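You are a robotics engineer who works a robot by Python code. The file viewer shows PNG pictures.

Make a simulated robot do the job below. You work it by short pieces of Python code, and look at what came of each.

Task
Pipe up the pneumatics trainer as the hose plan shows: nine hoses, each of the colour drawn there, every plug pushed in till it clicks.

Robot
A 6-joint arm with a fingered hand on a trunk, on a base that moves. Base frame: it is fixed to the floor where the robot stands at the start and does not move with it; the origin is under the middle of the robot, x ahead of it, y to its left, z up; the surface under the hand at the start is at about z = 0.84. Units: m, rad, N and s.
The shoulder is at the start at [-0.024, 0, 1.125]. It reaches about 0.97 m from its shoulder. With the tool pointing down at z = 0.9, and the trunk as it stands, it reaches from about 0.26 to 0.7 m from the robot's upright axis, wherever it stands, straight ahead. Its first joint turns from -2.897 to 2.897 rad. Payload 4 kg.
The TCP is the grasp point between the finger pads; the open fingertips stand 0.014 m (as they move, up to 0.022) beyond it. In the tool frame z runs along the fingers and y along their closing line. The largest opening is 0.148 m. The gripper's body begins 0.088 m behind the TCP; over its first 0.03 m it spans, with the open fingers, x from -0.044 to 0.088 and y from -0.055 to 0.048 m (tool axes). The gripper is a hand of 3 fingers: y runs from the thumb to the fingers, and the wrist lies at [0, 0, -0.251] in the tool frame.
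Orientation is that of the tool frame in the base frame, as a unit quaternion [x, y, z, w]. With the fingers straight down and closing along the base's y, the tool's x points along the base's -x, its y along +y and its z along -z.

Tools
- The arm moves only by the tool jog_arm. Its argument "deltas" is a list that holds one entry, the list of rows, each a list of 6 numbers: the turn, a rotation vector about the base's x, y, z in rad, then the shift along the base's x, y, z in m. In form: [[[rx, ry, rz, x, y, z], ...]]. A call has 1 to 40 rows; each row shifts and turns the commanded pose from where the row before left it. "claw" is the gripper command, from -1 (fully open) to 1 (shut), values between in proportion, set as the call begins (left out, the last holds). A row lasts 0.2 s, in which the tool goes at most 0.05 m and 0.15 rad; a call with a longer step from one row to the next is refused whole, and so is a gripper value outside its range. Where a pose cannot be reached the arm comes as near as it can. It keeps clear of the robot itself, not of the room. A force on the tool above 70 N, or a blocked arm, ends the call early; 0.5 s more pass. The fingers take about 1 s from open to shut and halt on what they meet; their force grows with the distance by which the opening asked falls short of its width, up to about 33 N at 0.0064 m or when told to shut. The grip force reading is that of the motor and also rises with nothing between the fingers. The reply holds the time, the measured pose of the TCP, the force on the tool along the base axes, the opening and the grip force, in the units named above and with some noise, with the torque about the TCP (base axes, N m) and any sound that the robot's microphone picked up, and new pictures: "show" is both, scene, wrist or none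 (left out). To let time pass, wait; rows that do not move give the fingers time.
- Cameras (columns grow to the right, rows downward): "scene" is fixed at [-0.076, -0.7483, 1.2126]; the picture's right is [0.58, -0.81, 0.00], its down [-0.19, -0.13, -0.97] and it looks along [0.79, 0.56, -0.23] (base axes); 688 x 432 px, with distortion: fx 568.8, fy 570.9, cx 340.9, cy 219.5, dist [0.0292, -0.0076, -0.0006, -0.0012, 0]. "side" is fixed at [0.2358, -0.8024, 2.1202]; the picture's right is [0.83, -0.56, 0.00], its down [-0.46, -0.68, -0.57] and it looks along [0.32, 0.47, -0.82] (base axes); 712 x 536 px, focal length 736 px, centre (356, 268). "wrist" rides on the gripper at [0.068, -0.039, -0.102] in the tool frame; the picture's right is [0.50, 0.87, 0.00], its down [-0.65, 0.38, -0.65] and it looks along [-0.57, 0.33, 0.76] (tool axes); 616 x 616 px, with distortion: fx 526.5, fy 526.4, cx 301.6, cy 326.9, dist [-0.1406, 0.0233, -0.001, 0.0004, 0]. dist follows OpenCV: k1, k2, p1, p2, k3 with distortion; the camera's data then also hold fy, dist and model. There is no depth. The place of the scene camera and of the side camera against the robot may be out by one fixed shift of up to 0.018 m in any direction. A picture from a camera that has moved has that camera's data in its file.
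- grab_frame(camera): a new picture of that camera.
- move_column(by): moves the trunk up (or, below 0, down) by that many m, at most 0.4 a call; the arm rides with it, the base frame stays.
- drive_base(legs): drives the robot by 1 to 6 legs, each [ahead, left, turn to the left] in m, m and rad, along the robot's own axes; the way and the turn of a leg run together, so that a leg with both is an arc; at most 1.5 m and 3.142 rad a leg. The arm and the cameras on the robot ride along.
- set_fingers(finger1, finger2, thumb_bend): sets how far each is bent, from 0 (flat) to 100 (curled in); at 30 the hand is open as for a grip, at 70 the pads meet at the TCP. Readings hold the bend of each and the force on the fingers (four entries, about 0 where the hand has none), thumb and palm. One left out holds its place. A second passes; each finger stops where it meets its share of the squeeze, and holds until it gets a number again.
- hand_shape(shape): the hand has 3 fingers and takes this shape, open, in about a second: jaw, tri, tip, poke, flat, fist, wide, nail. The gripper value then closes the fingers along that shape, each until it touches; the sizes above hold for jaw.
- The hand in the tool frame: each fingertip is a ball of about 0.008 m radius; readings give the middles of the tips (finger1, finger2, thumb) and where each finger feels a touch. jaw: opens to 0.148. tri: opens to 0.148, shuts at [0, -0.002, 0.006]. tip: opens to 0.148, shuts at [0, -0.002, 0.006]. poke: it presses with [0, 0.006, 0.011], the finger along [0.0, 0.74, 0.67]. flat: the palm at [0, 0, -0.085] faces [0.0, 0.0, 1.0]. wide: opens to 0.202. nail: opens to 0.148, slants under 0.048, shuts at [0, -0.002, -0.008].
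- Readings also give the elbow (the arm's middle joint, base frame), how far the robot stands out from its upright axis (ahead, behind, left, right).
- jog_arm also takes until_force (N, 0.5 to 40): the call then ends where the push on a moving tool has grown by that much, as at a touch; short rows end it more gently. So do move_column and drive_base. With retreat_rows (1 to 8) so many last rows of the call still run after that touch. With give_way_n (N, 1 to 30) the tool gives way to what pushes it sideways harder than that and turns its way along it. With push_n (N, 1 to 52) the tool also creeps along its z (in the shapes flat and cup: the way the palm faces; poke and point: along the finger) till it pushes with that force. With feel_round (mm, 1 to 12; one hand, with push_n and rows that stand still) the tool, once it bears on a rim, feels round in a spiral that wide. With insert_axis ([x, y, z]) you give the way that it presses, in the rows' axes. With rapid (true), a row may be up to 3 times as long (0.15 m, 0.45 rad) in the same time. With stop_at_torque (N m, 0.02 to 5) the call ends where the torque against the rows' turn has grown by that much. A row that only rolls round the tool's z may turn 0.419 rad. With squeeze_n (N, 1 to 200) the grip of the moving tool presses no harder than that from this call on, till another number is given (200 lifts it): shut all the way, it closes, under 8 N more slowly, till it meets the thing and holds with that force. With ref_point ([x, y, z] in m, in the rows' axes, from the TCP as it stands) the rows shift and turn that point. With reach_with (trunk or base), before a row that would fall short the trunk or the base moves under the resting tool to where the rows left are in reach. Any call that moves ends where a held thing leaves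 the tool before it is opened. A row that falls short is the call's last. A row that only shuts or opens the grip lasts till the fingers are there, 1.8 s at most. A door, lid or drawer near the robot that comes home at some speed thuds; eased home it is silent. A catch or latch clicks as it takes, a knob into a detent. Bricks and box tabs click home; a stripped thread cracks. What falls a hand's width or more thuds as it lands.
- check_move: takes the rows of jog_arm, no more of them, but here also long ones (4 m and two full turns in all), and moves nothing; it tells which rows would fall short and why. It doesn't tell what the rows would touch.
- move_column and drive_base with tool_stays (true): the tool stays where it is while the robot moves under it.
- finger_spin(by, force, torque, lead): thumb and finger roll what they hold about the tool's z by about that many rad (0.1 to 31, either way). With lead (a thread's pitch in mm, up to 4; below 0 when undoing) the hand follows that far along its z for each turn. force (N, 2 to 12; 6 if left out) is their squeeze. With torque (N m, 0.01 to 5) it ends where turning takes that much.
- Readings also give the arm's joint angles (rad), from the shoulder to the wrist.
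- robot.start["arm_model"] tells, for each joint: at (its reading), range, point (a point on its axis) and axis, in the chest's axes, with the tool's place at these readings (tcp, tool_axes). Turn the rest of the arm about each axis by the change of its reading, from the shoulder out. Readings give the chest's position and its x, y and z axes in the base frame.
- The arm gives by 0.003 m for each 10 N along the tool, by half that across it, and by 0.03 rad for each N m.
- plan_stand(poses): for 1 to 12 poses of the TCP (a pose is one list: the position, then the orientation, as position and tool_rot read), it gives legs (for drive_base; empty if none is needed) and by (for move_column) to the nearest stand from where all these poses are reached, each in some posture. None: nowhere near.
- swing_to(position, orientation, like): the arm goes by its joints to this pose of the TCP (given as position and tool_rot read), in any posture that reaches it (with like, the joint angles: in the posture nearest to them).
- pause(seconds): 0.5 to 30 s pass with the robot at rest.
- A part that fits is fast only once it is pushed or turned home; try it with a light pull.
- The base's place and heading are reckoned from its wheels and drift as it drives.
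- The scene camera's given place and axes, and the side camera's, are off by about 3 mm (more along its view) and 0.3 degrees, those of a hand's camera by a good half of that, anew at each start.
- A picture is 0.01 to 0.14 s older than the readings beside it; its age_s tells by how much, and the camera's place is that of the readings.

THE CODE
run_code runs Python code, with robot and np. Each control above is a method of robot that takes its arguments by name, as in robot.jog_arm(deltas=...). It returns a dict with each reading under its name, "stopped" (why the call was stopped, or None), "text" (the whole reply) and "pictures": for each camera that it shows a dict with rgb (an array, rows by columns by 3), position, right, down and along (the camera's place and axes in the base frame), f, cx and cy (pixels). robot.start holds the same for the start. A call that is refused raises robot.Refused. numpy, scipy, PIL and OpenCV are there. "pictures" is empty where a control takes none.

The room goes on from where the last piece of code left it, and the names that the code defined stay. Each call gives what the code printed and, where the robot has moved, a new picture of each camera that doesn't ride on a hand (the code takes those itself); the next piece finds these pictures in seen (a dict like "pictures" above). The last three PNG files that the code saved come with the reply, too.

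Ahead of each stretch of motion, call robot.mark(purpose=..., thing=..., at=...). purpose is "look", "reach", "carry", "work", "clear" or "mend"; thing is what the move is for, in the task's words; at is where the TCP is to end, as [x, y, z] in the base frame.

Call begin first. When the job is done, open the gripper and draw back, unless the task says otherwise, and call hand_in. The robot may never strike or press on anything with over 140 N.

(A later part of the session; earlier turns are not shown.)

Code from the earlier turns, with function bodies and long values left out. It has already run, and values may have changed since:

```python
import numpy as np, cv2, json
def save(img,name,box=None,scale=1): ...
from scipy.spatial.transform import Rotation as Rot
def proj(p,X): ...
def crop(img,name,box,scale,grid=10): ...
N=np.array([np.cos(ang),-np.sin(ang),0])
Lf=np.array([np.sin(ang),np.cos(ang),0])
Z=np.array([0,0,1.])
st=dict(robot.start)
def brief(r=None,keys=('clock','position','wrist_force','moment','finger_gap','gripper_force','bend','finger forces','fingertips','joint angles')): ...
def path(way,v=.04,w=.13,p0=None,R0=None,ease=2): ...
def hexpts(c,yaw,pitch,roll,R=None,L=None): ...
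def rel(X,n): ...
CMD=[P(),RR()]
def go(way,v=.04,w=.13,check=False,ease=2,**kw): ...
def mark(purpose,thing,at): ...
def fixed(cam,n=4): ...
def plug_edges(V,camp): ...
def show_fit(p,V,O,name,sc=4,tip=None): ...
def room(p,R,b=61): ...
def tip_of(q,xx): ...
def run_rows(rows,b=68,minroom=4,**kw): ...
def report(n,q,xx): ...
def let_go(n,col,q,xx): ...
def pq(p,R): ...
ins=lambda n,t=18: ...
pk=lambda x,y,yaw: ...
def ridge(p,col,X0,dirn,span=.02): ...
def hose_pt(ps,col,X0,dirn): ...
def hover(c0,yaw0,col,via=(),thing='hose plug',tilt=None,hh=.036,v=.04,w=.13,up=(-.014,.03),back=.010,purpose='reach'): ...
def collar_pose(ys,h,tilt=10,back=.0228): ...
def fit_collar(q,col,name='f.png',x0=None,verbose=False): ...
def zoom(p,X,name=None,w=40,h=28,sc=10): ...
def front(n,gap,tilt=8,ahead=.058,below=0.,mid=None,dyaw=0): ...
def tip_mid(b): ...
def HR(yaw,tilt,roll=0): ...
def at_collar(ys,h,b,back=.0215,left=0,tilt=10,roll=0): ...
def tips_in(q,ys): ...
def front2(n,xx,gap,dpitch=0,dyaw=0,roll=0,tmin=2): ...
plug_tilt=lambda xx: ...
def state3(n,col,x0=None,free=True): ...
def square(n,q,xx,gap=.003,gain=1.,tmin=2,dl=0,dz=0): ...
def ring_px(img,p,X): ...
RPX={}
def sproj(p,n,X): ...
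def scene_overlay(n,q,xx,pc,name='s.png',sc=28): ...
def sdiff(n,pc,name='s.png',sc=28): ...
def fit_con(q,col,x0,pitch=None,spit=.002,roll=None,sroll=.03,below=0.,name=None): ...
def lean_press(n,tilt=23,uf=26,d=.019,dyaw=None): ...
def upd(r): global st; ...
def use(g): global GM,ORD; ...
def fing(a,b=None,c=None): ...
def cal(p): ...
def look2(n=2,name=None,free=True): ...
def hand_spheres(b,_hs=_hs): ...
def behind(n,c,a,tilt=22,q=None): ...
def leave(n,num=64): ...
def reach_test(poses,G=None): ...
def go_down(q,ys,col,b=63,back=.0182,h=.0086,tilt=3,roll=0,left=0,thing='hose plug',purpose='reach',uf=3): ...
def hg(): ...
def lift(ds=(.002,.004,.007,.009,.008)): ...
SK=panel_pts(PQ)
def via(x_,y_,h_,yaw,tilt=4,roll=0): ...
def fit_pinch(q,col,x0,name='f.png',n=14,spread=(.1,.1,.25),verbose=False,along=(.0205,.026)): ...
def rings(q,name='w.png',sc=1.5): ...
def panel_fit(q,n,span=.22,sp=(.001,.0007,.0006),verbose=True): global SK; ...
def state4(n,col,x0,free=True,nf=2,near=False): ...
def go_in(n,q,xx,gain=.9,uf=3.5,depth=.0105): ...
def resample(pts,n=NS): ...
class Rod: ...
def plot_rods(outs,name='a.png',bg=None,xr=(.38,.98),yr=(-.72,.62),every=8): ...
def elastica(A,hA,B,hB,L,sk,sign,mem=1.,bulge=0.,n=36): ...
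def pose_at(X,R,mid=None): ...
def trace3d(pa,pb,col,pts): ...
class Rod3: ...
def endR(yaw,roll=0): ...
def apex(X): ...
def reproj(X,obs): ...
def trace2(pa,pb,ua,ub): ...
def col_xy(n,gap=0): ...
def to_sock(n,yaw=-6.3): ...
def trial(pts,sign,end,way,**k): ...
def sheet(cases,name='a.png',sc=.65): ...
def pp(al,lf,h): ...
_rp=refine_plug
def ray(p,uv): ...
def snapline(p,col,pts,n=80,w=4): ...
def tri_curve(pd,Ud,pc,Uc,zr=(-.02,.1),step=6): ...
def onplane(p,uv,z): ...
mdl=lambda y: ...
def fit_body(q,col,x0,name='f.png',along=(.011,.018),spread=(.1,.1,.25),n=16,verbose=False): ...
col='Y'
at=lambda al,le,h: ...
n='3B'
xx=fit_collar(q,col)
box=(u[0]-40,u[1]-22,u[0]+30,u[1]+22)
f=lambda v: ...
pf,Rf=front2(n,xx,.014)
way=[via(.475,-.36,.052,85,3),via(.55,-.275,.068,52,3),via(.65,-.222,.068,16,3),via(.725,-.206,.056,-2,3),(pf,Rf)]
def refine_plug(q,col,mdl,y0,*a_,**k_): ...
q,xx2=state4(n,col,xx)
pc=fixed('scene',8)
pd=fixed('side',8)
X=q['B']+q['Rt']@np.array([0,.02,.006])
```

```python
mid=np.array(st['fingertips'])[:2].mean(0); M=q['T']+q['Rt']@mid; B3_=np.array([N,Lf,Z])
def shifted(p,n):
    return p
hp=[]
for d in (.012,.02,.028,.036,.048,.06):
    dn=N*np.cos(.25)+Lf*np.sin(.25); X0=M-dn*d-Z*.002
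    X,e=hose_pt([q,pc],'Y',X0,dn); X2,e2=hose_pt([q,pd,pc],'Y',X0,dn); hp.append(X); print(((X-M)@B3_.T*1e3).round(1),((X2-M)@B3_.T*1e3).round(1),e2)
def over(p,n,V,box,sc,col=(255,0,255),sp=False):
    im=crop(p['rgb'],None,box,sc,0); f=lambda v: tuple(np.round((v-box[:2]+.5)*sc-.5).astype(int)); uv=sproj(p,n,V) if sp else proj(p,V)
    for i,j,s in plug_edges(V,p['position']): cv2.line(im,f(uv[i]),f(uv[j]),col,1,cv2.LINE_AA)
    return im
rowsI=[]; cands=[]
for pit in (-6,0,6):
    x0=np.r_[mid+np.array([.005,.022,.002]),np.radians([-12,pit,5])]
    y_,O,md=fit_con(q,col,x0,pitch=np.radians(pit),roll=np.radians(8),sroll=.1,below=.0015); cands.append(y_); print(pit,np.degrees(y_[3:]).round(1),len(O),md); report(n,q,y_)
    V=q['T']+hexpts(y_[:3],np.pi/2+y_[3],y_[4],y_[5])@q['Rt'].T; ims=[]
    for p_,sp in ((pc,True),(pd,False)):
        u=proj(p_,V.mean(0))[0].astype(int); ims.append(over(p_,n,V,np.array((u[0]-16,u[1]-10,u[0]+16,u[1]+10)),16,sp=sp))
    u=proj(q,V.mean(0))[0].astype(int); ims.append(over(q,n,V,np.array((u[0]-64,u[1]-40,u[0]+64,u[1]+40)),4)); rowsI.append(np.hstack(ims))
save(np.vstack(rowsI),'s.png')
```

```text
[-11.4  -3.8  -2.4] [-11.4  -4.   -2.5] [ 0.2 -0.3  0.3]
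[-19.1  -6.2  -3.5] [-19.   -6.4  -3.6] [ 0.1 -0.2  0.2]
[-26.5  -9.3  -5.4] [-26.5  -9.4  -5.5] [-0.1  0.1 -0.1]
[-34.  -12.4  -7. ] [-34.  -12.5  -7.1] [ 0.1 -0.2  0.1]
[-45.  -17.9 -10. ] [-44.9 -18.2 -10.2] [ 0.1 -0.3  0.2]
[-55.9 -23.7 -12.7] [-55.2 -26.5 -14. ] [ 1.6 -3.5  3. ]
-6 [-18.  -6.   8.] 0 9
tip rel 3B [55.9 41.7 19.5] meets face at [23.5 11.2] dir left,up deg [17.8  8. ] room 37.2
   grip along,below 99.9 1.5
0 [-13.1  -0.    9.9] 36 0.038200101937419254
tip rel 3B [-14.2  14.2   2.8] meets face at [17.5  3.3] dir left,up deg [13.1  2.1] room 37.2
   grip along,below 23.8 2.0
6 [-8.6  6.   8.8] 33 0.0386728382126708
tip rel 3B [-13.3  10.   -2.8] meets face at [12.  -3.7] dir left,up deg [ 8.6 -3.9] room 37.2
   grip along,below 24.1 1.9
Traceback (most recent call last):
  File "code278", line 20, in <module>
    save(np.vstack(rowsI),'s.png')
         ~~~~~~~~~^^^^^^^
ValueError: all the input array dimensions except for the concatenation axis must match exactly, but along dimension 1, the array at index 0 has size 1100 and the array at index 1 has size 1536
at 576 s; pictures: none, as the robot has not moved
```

```python
xx=cands[1]
def hose_dir(q,col,pc,yaw=.1,ds=(.012,.017,.022,.028,.035,.043)):
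    """direction of the held plug, from the hose just behind the pinch"""
    mid=np.array(q['st']['fingertips'])[:2].mean(0); M=q['T']+q['Rt']@mid; B=np.array([N,Lf,Z]); pts=[]; dn=N*np.cos(yaw)+Lf*np.sin(yaw)
    for d in ds:
        X,e=hose_pt([q,pc],col,M-dn*d-Z*d*.17,dn); pts.append((X-M)@B.T)
    pts=np.array(pts); pl=np.polyfit(pts[:,0],pts[:,1],2); pz=np.polyfit(pts[:,0],pts[:,2],2)
    print('   hose',(pts*1e3).round(1).tolist(),'-> at pinch left,up mm',round(pl[2]*1e3,1),round(pz[2]*1e3,1),'dir',np.degrees(np.arctan([pl[1],pz[1]])).round(1)); return pts
hose_dir(q,col,pc,.25)
p_,R_=square(n,q,xx,gap=.006,gain=1.0); mark('carry','yellow hose plug to VALVES 3B',p_); print(room(p_,R_,69))
go([(p_,R_)],v=.006,w=.06,ease=1,until_force=3); brief(keys=('clock','wrist_force','fingertips'))
q=look2(3); panel_fit(q,n); rings(q); pc=fixed('scene',8); hose_dir(q,col,pc,.08)
for pit in (-3,0,3):
    y_,O,md=fit_con(q,col,xx,pitch=np.radians(pit),roll=np.radians(8),sroll=.1,below=.0012,name='f.png' if pit==0 else None); print(pit,np.degrees(y_[3:]).round(1),len(O),md); report(n,q,y_)
    if pit==0: x0_=y_
scene_overlay(n,q,x0_,pc)
```

```text
hose [[-11.4, -3.8, -2.5], [-16.2, -5.1, -2.8], [-20.9, -7.0, -4.1], [-26.5, -9.4, -5.6], [-33.1, -11.9, -6.7], [-40.4, -15.7, -8.9]] -> at pinch left,up mm -0.5 -0.7 dir [13.6  6.8]
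(np.float64(29.4), 7)
stopped: None | clock: 577.2 | wrist_force: [-0.2, -0.6, 0.0] | fingertips: [[0.0076, 0.005, 0.0046], [-0.007, 0.0062, 0.0065], [-0.0005, 0.0282, -0.0386]]
  >> ['touch: [[0.0089, 0.0116, 0.0042], -, -]', "joints allow a turn about the tool's z of: [3.142, -2.793]"]
   ring arcs {'3A': 16, '4A': 35} shift [-1.2 -0.6  0. ]
   hose [[-12.0, -0.7, -2.1], [-16.9, -1.6, -2.9], [-21.9, -2.7, -4.0], [-27.8, -3.9, -5.0], [-34.7, -5.8, -6.3], [-42.6, -6.7, -11.4]] -> at pinch left,up mm 2.3 -3.5 dir [ 14.1 -10.9]
-3 [-18.2  -3.    6.7] 25 0.029186042465194184
tip rel 3B [-6.   4.5  1.6] meets face at [5.  2.1] dir left,up deg [5.2 4.9] room 29.3
   grip along,below 23.7 2.3
0 [-15.9   0.    4.9] 32 0.04164956899991776
tip rel 3B [-5.9  2.2 -1.1] meets face at [ 2.5 -0.9] dir left,up deg [2.9 1.9] room 29.3
   grip along,below 23.6 2.2
3 [-13.6   3.    6.1] 24 0.03690655582960829
tip rel 3B [-5.8  0.1 -4. ] meets face at [ 0.1 -4.1] dir left,up deg [ 0.5 -1.1] room 29.3
   grip along,below 23.8 2.3
   zoom px per mm: Z [  0.2 -14.1] L [-11.7  -2.9] N [ 8.9 -3.3]
at 577 s; pictures: scene, side, w.png, f.png, s.png
```

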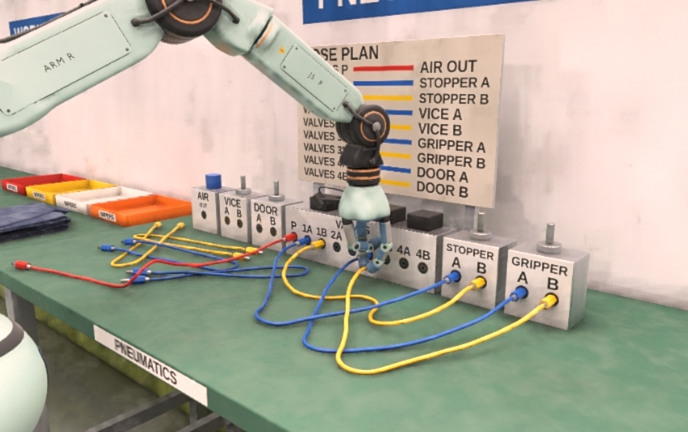

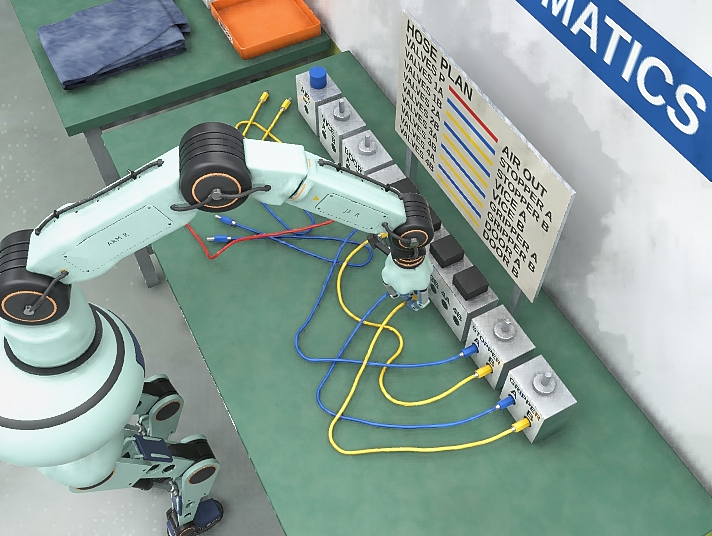

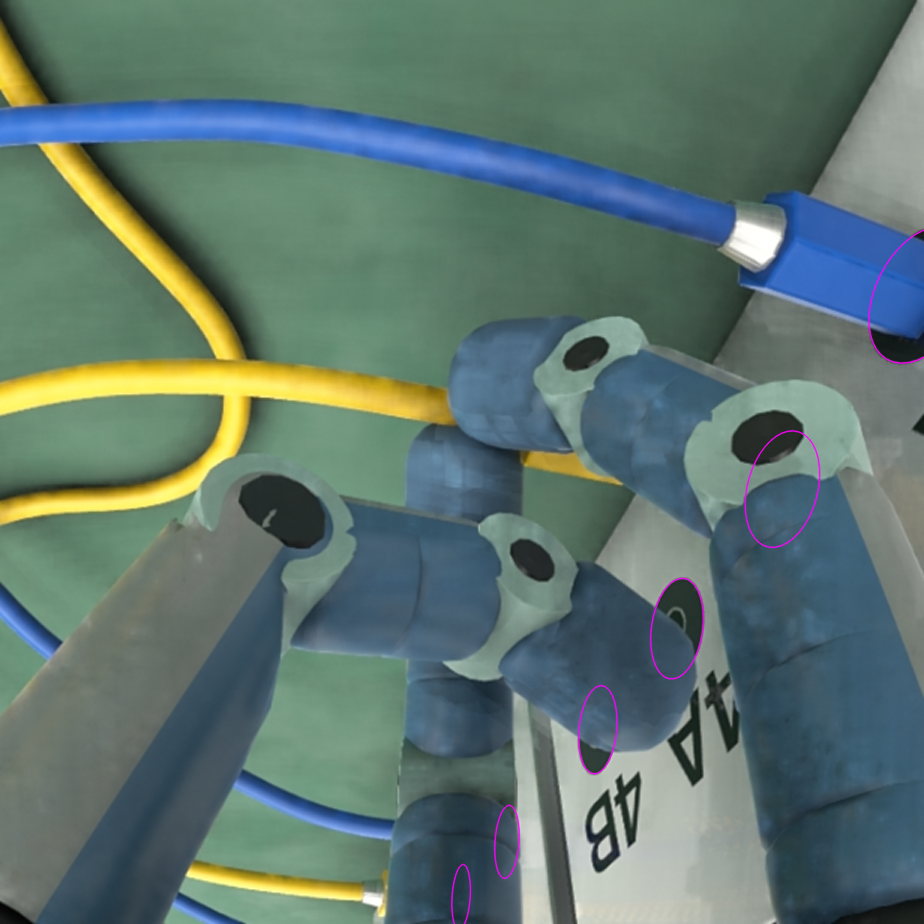

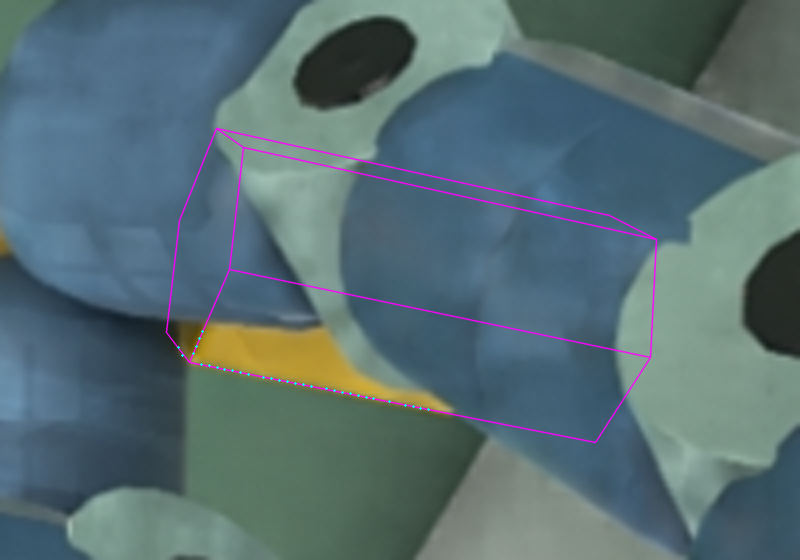

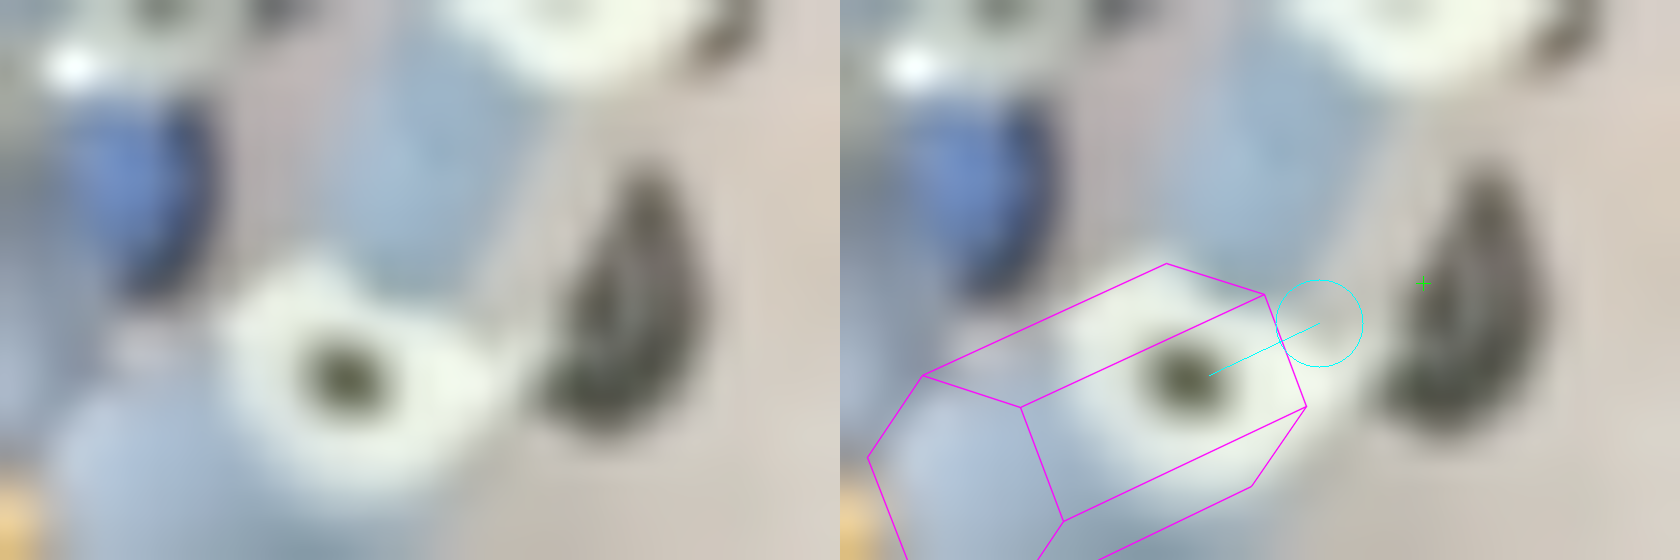

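```python
pd=fixed('side',12); ims=[]; cands={}
for pit in (-4,0,4):
    y_,O,md=fit_con(q,col,x0_,pitch=np.radians(pit),roll=np.radians(6),sroll=.1,below=.0006); cands[pit]=y_
    V=q['T']+hexpts(y_[:3],np.pi/2+y_[3],y_[4],y_[5])@q['Rt'].T
    if pit==-4: u=proj(pd,V.mean(0))[0].astype(int); box=np.array((u[0]-16,u[1]-10,u[0]+14,u[1]+14)); ims.append(crop(pd['rgb'],None,box,24,0))
    ims.append(over(pd,n,V,box,24)); report(n,q,y_)
save(np.vstack([np.hstack(ims[:2]),np.hstack(ims[2:])]),'s.png')
print(proj(pc,SK[n])[0]-RPX[n])
```

```text
tip rel 3B [-6.3  5.1  2.8] meets face at [5.8 3.5] dir left,up deg [5.8 5.9] room 29.3
   grip along,below 23.6 2.0
tip rel 3B [-5.9  2.3 -0.9] meets face at [ 2.6 -0.7] dir left,up deg [2.8 1.9] room 29.3
   grip along,below 23.6 2.0
tip rel 3B [-5.8 -0.6 -4.7] meets face at [-0.6 -4.9] dir left,up deg [-0.3 -2.1] room 29.3
   grip along,below 23.7 2.1
[-0.4456 -0.0535]
at 577 s; pictures: s.png
```

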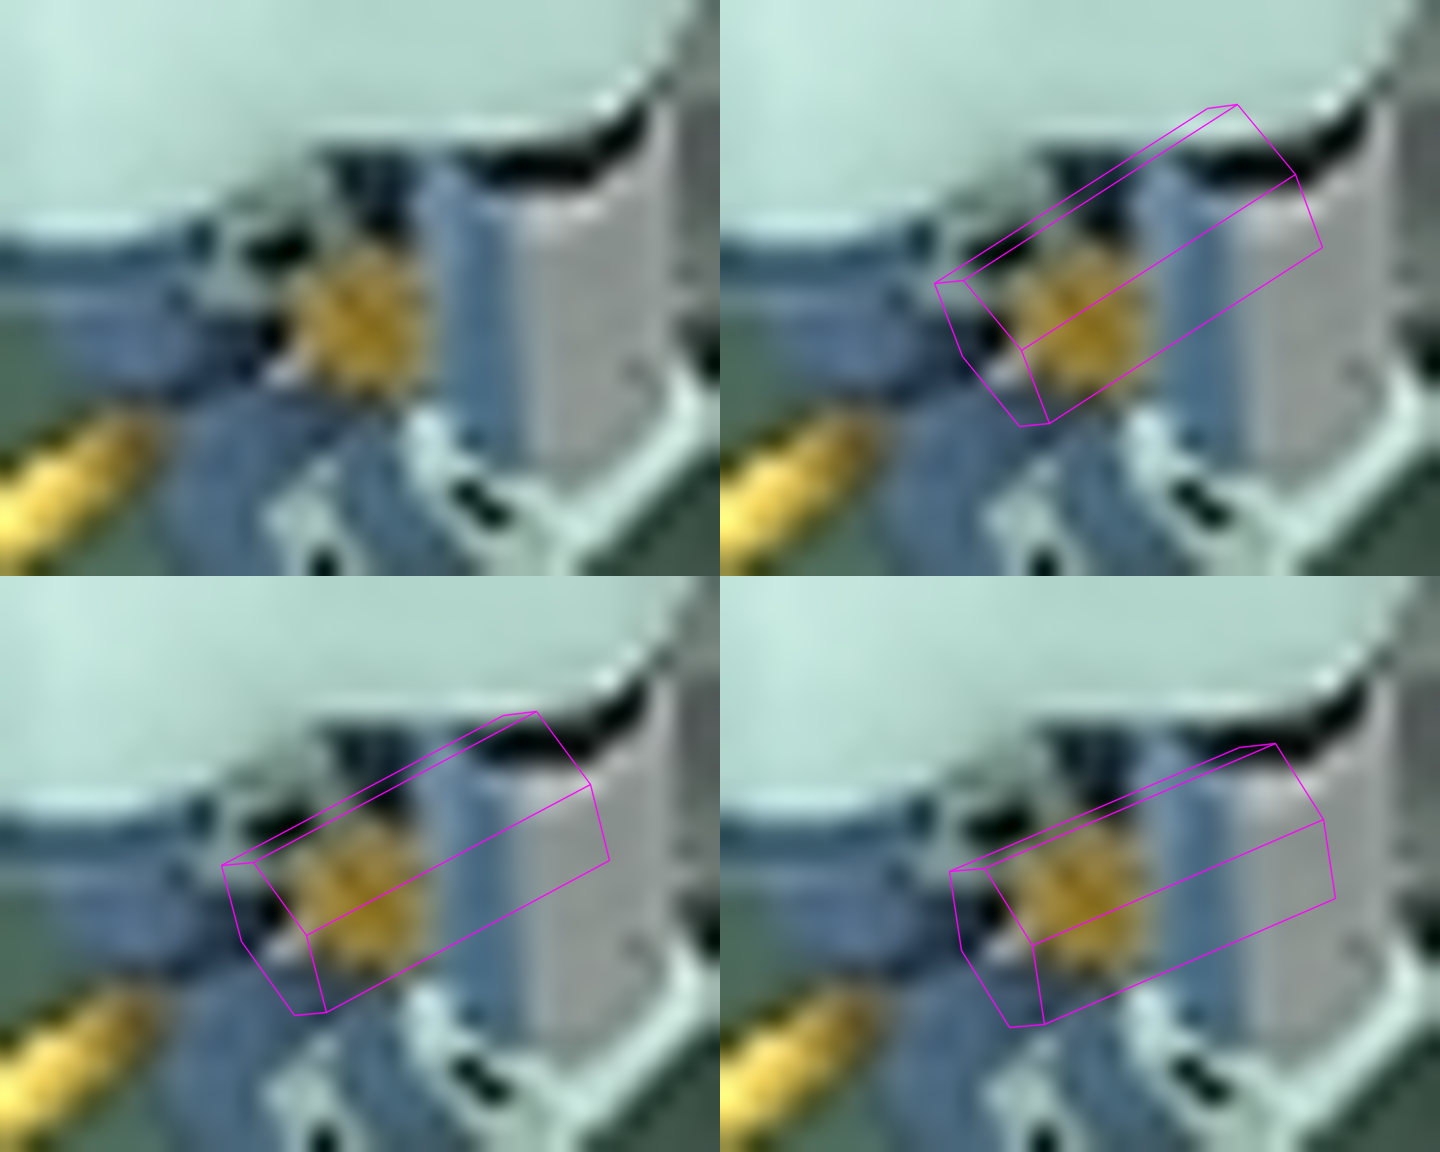

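```python
xx=cands[0]; t,aw=tip_of(q,xx); tl=q['Rt'].T@(t-q['T']); T0=CMD[0]+CMD[1]@tl
R1=Rot.from_rotvec(aw*np.radians(-13)).as_matrix()@CMD[1]; p1=T0+(SK[n]-N*.004-t)-R1@tl; print(room(p1,R1,69))
go([(p1,R1)],v=.006,w=.07,ease=1,until_force=3); brief(keys=('clock','wrist_force','fingertips'))
q=look2(3); panel_fit(q,n); rings(q); pc=fixed('scene',10)
for pit in (-3,0,3):
    y_,O,md=fit_con(q,col,xx,pitch=np.radians(pit),roll=np.radians(8),sroll=.15,below=.0012,name='f.png' if pit==0 else None); print(pit,np.degrees(y_[3:]).round(1),len(O),md); report(n,q,y_); cands[pit]=y_
scene_overlay(n,q,cands[0],pc)
```

```text
(np.float64(27.7), 7)
stopped: None | clock: 578.7 | wrist_force: [-0.4, 0.0, -0.1] | fingertips: [[0.0109, 0.0037, 0.0053], [-0.0064, 0.0058, 0.0055], [-0.0005, 0.0282, -0.0386]]
  >> ["joints allow a turn about the tool's z of: [2.793, -3.142]"]
   ring arcs {'3A': 12, '4A': 40} shift [-1.7 -0.2 -0.2]
-3 [-15.9   0.    4.3] 3 9
tip rel 3B [-4.1 -0.4  2.6] meets face at [-0.2  2.8] dir left,up deg [3.1 2.3] room 28.6
   grip along,below 23.9 2.7
0 [-15.9   0.    4.3] 3 9
tip rel 3B [-4.1 -0.4  2.6] meets face at [-0.2  2.8] dir left,up deg [3.1 2.3] room 28.6
   grip along,below 23.9 2.7
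3 [-15.9   0.    4.3] 3 9
tip rel 3B [-4.1 -0.4  2.6] meets face at [-0.2  2.8] dir left,up deg [3.1 2.3] room 28.6
   grip along,below 23.9 2.7
   zoom px per mm: Z [  0.2 -14.1] L [-11.7  -2.8] N [ 8.9 -3.3]
at 579 s; pictures: scene, side, w.png, f.png, s.png
```

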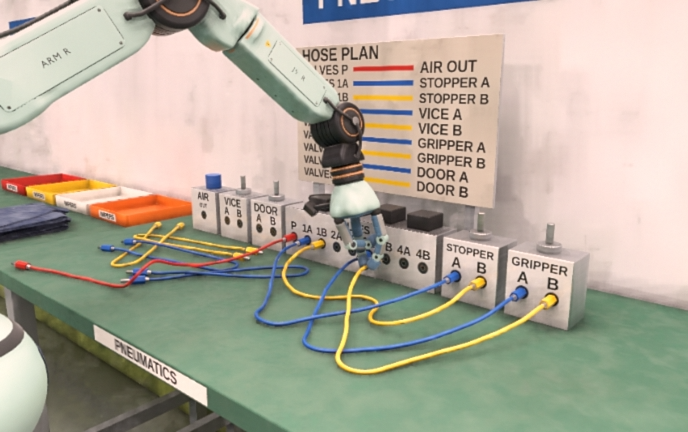

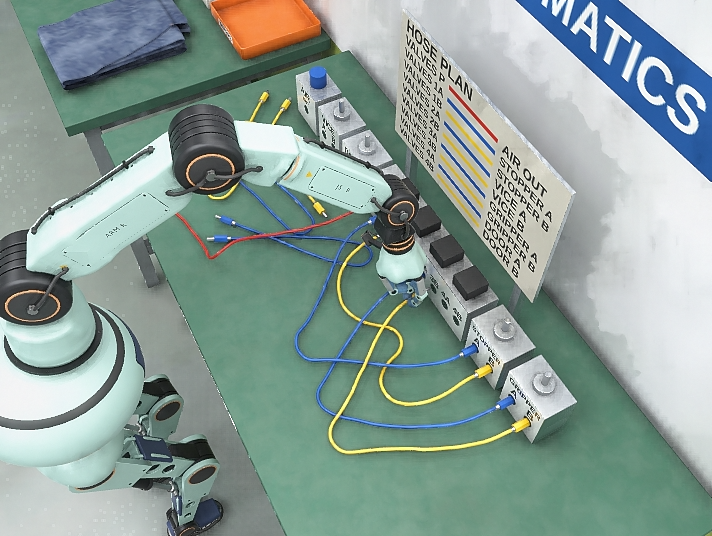

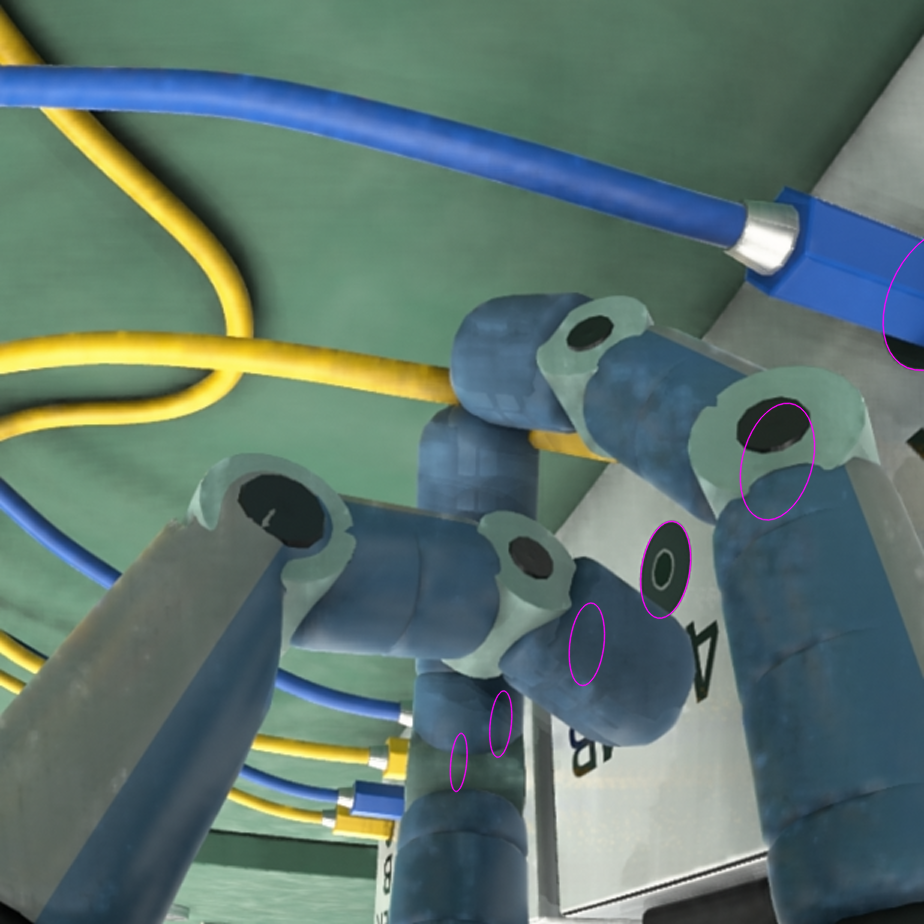

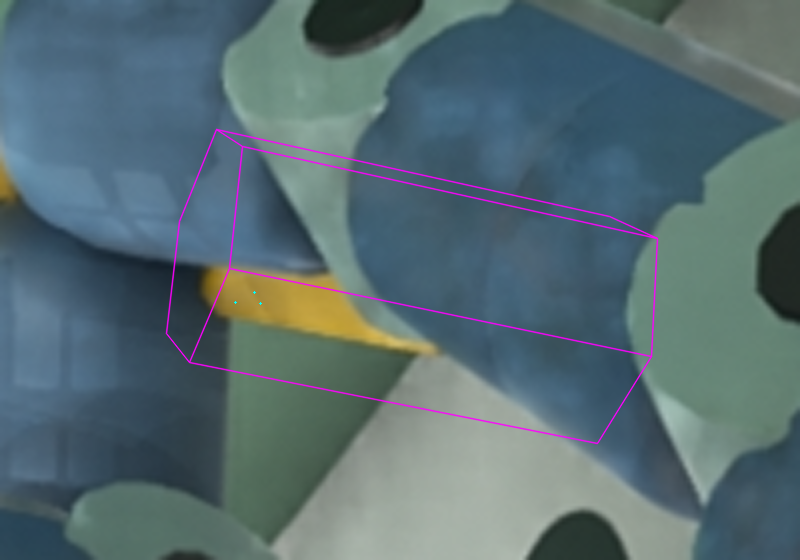

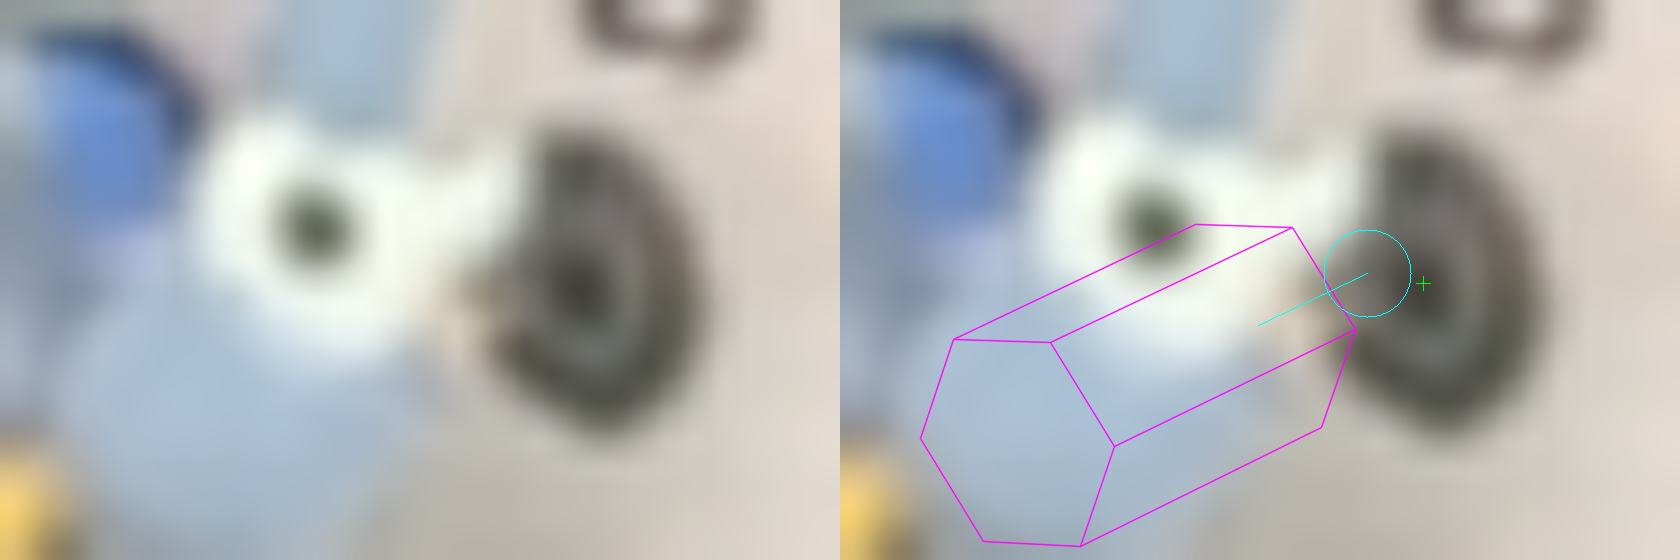

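```python
def cand_sheet(n,q,col,pc,xs,pits=(-4,0,4),rolls=(8,),sc=24,name='s.png'):
    u=RPX[n].astype(int); box=np.array((u[0]-20,u[1]-8,u[0]+8,u[1]+12)); out={}; g=dict(pc); g['rgb']=(np.clip(pc['rgb'].astype(np.float32)/230,0,1)**.9*255).astype(np.uint8)
    hsv=cv2.cvtColor(g['rgb'],cv2.COLOR_RGB2HSV).astype(np.float32); hsv[...,1]=np.clip(hsv[...,1]*2,0,255); g['rgb']=cv2.cvtColor(hsv.astype(np.uint8),cv2.COLOR_HSV2RGB)
    ims=[crop(g['rgb'],None,box,sc,0)]; f=lambda v: tuple(np.round((v-box[:2]+.5)*sc-.5).astype(int))
    for pit in pits:
        best=None
        for x0 in xs:
            y_,O,md=fit_con(q,col,x0,pitch=np.radians(pit),roll=np.radians(rolls[0]),sroll=.15,below=.0012)
            if md<1 and (best is None or len(O)>len(best[1])): best=(y_,O,md)
        y_,O,md=best; out[pit]=y_; print(pit,np.degrees(y_[3:]).round(1),len(O),round(md,3)); report(n,q,y_)
        V=q['T']+hexpts(y_[:3],np.pi/2+y_[3],y_[4],y_[5])@q['Rt'].T; im=over(g,n,V,box,sc,sp=True); t,aw=tip_of(q,y_); e=sproj(pc,n,[t-aw*.016,t-aw*.003])
        cv2.line(im,f(e[0]),f(e[1]),(0,255,255),1); cv2.circle(im,f(e[1]),int(.003*pc['f']/((t-pc['position'])@pc['along'])*sc),(0,255,255),1); ims.append(im)
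        if pit==pits[len(pits)//2]: show_fit(q,q['T']+hexpts(y_[:3],np.pi/2+y_[3],y_[4],y_[5])@q['Rt'].T,O,'f.png')
    save(np.vstack([np.hstack(ims[:2]),np.hstack(ims[2:4])]),name); return out
xs=[xx+np.r_[dx,0,0,dy,0,0] for dx in (.002,.003,.004) for dy in (0,-.04)]
cands=cand_sheet(n,q,col,pc,xs)
```

```text
-4 [-20.1  -4.    0.4] 21 0.057
tip rel 3B [-3.7  6.3  3.3] meets face at [6.8 3.6] dir left,up deg [8.1 5.2] room 28.6
   grip along,below 24.7 3.8
0 [-17.    0.   -5.7] 23 0.053
tip rel 3B [-2.5  2.7  0.8] meets face at [2.9 0.9] dir left,up deg [4.2 2. ] room 28.6
   grip along,below 25.6 3.3
4 [-14.3   4.   -5.3] 20 0.064
tip rel 3B [-1.7 -0.7 -2.3] meets face at [-0.7 -2.4] dir left,up deg [ 0.7 -1.2] room 28.6
   grip along,below 26.4 3.3
at 579 s; pictures: f.png, s.png
```

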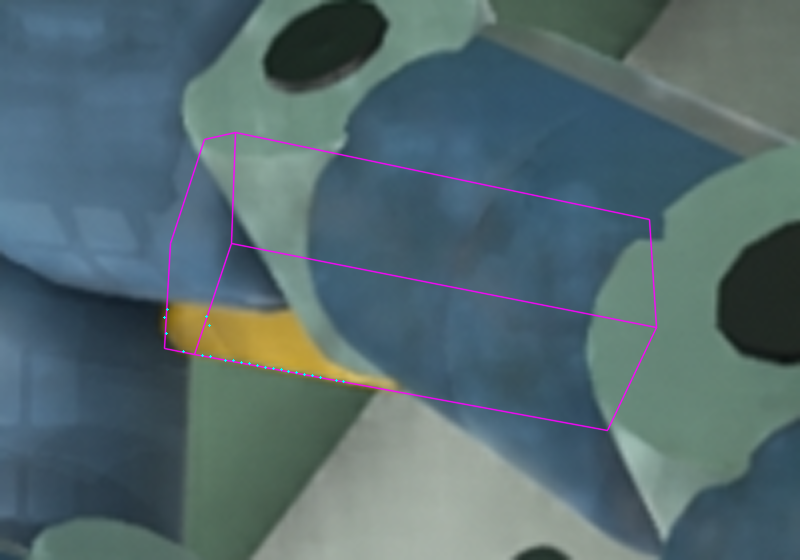

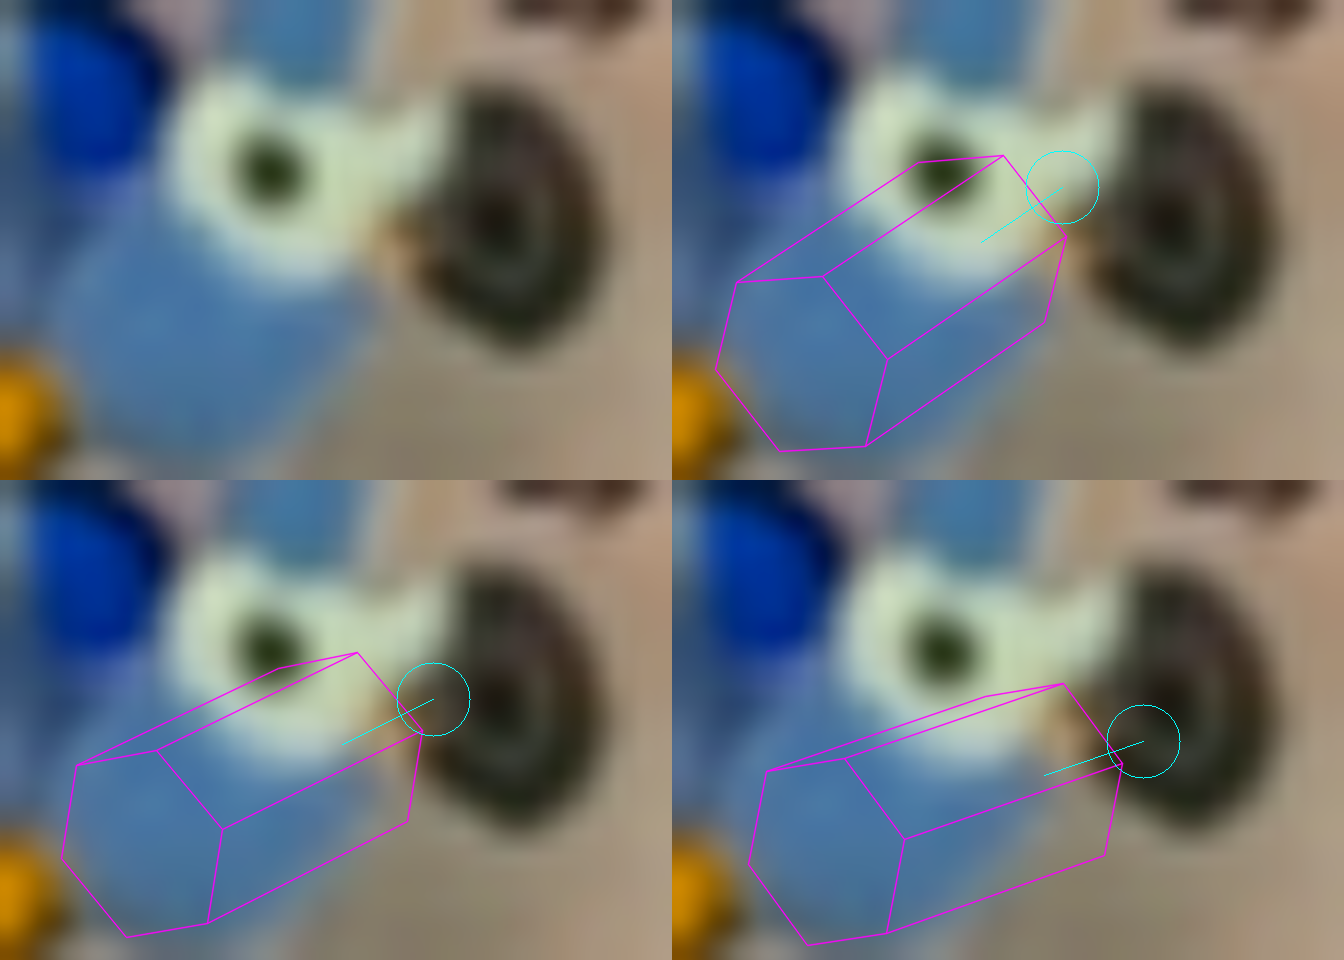

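```python
ps=[robot.grab_frame(camera='scene')['pictures']['scene']['rgb'].astype(np.float32) for i in range(30)]; A_=np.mean(ps,0)
ref=robot.start['pictures']['scene']['rgb'].astype(np.float32)
u=RPX[n].astype(int); box=(u[0]-14,u[1]-8,u[0]+8,u[1]+10); sc=32
def cz(im,lo,hi): return crop((np.clip((im-lo)/(hi-lo),0,1)*255).astype(np.uint8),None,box,sc,0)
yel=(A_[...,0]+A_[...,1])/2-A_[...,2]; yel=np.repeat(yel[...,None],3,2)
save(np.vstack([np.hstack([cz(A_,20,130),cz(ref,20,130)]),np.hstack([cz(yel,0,50),cz(A_-ref,-50,50)])]),'s.png'); print((RPX[n]-box[:2]+.5)*sc)
for k,y_ in cands.items():
    t,aw=tip_of(q,y_); print(k,((sproj(pc,n,[t-aw*.003,t-aw*.016])-box[:2]+.5)*sc).round().tolist())
```

```text
[474.3398 291.9251]
-4 [[329.0, 250.0], [220.0, 323.0]]
0 [[386.0, 293.0], [265.0, 353.0]]
4 [[436.0, 349.0], [305.0, 395.0]]
at 579 s; pictures: s.png
```

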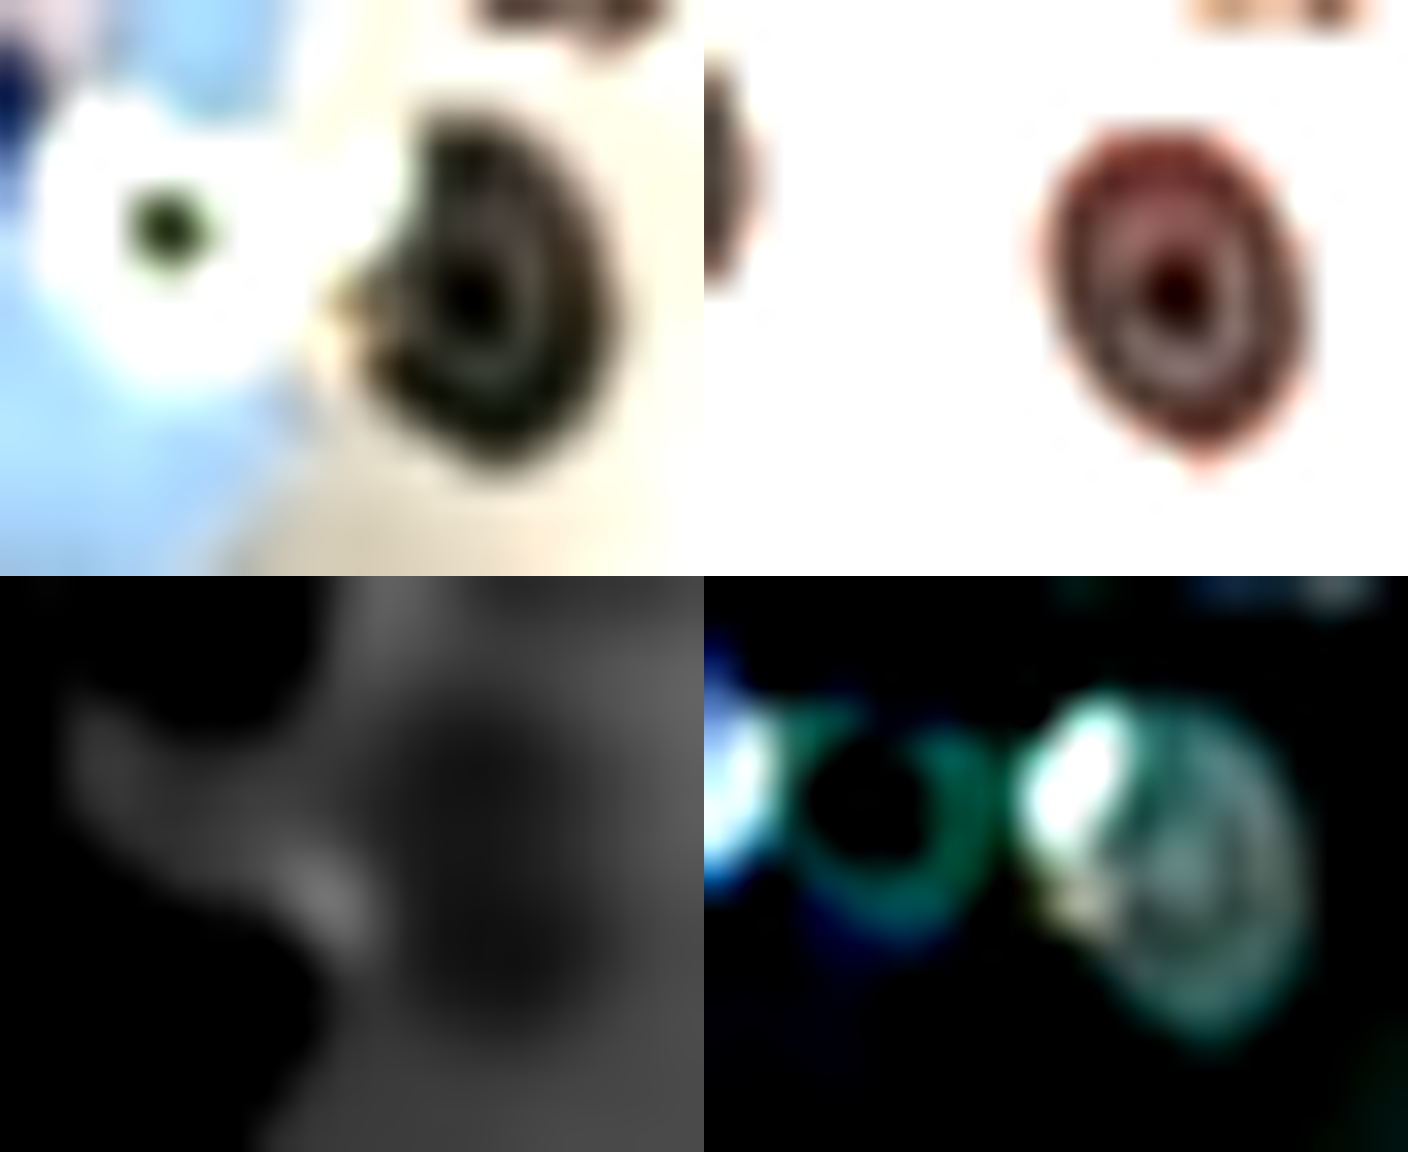

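```python
xx=cands[-4]*.87+cands[0]*.13; t,aw=tip_of(q,xx); tl=q['Rt'].T@(t-q['T']); T0=CMD[0]+CMD[1]@tl
R1=Rot.from_rotvec(-Z*np.radians(4)).as_matrix()@CMD[1]; p1=T0+(SK[n]-N*.004-Lf*.0007-t)-R1@tl; print(room(p1,R1,69))
go([(p1,R1)],v=.005,w=.05,ease=1,until_force=3); brief(keys=('clock','wrist_force','fingertips'))
q=look2(3); panel_fit(q,n); rings(q); pc=fixed('scene',10)
xs=[xx+np.r_[dx,0,0,dy,0,0] for dx in (-.001,0,.001,.002) for dy in (0,-.03)]
cands=cand_sheet(n,q,col,pc,xs,pits=(-6,-3.5,-1),rolls=(2,))
```

```text
(np.float64(25.9), 7)
stopped: None | clock: 579.8 | wrist_force: [-1.3, -0.6, -0.3] | fingertips: [[0.011, 0.0031, 0.0068], [-0.0013, 0.0078, 0.0044], [-0.0005, 0.0282, -0.0386]]
  >> ['touch: [[0.0125, 0.0094, 0.004], [0.0025, 0.0139, 0.0051], -]', "joints allow a turn about the tool's z of: [2.793, -3.142]"]
   ring arcs {'4A': 43, 'SA': 1} shift [-1.5  0.2  0.1]
-6 [-23.3  -6.   -1. ] 10 0.025
tip rel 3B [-3.1  4.8  0.6] meets face at [5.2 0.9] dir left,up deg [7.6 6.2] room 25.7
   grip along,below 24.1 1.8
Traceback (most recent call last):
  File "code284", line 6, in <module>
    cands=cand_sheet(n,q,col,pc,xs,pits=(-6,-3.5,-1),rolls=(2,))
  File "code282", line 10, in cand_sheet
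    y_,O,md=best; out[pit]=y_; print(pit,np.degrees(y_[3:]).round(1),len(O),round(md,3)); report(n,q,y_)
    ^^^^^^^
TypeError: cannot unpack non-iterable NoneType object
at 580 s; pictures: scene, side, w.png
```

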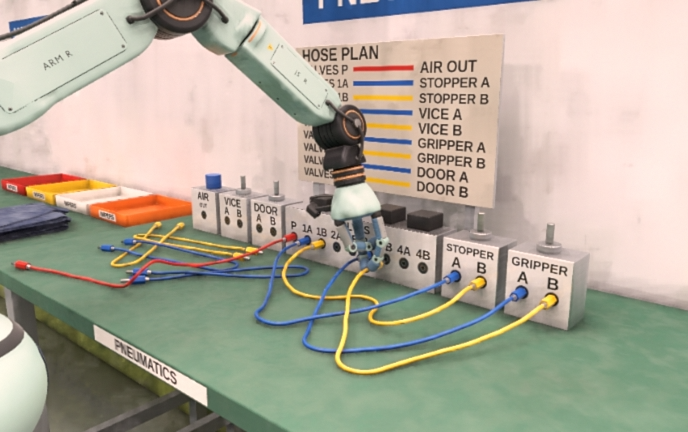

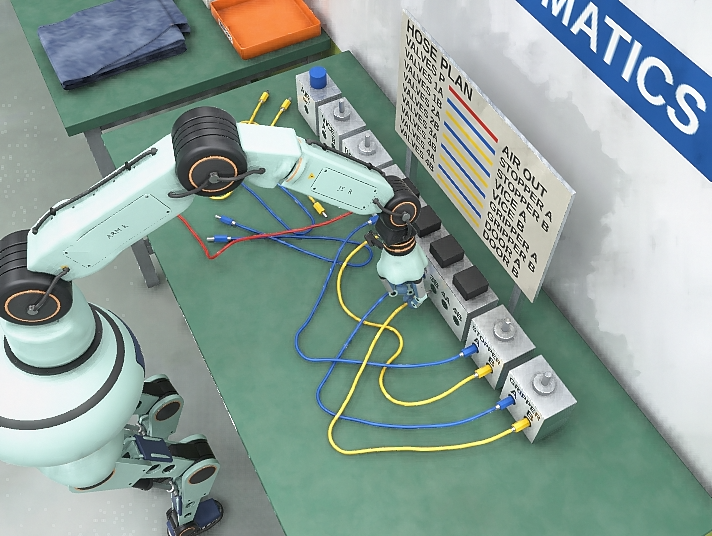

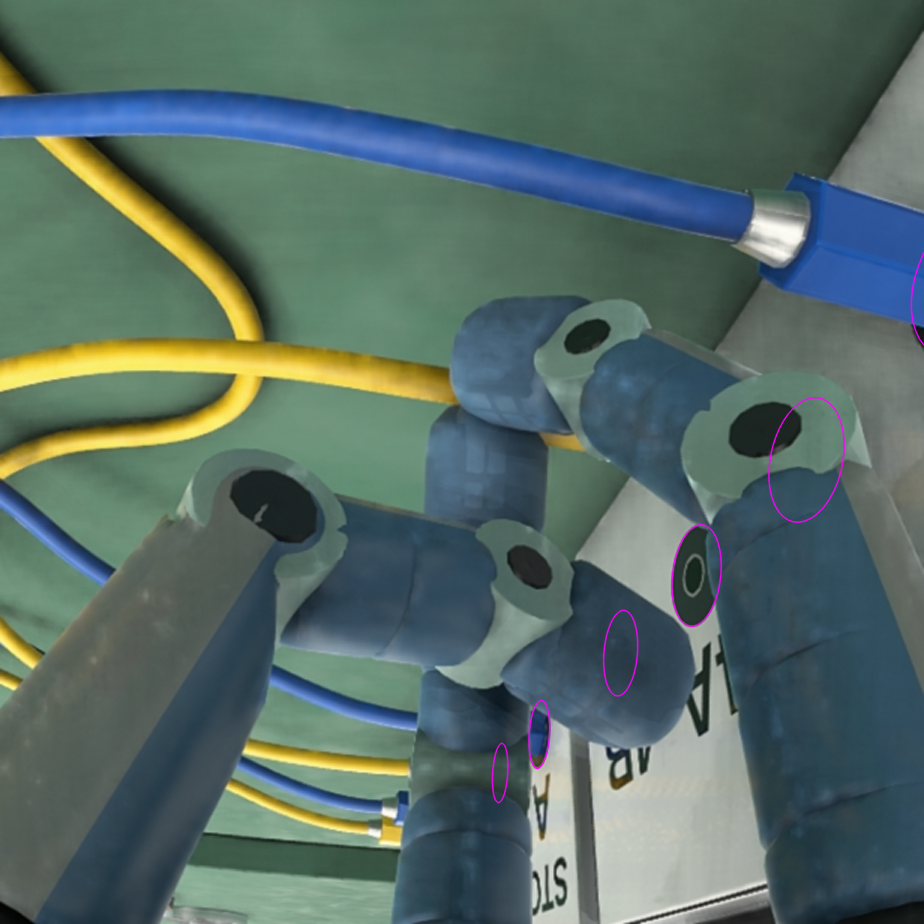

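```python
pts=hose_dir(q,col,pc,.15,ds=(.012,.016,.02,.025,.03)); print(rel(q['T']+q['Rt']@np.array(st['fingertips'])[:2].mean(0),n)*1e3)
pd=fixed('side',10); X=q['B']+q['Rt']@np.array([.005,.02,.006])
A_=crop(q['rgb'],None,(300,250,440,338),7,0); B_=zoom(pc,X,None,24,15,20); C_=zoom(pd,X,None,24,15,20)
save(np.vstack([A_[:,:960],B_,C_]),'s.png')
```

```text
hose [[-11.8, -2.5, -3.6], [-15.7, -3.1, -4.2], [-19.7, -3.6, -4.8], [-24.6, -4.4, -5.5], [-29.5, -5.3, -6.2]] -> at pinch left,up mm -1.0 -1.7 dir [6.5 9.8]
[-56.638   -2.1619  -3.4118]
at 580 s; pictures: s.png
```

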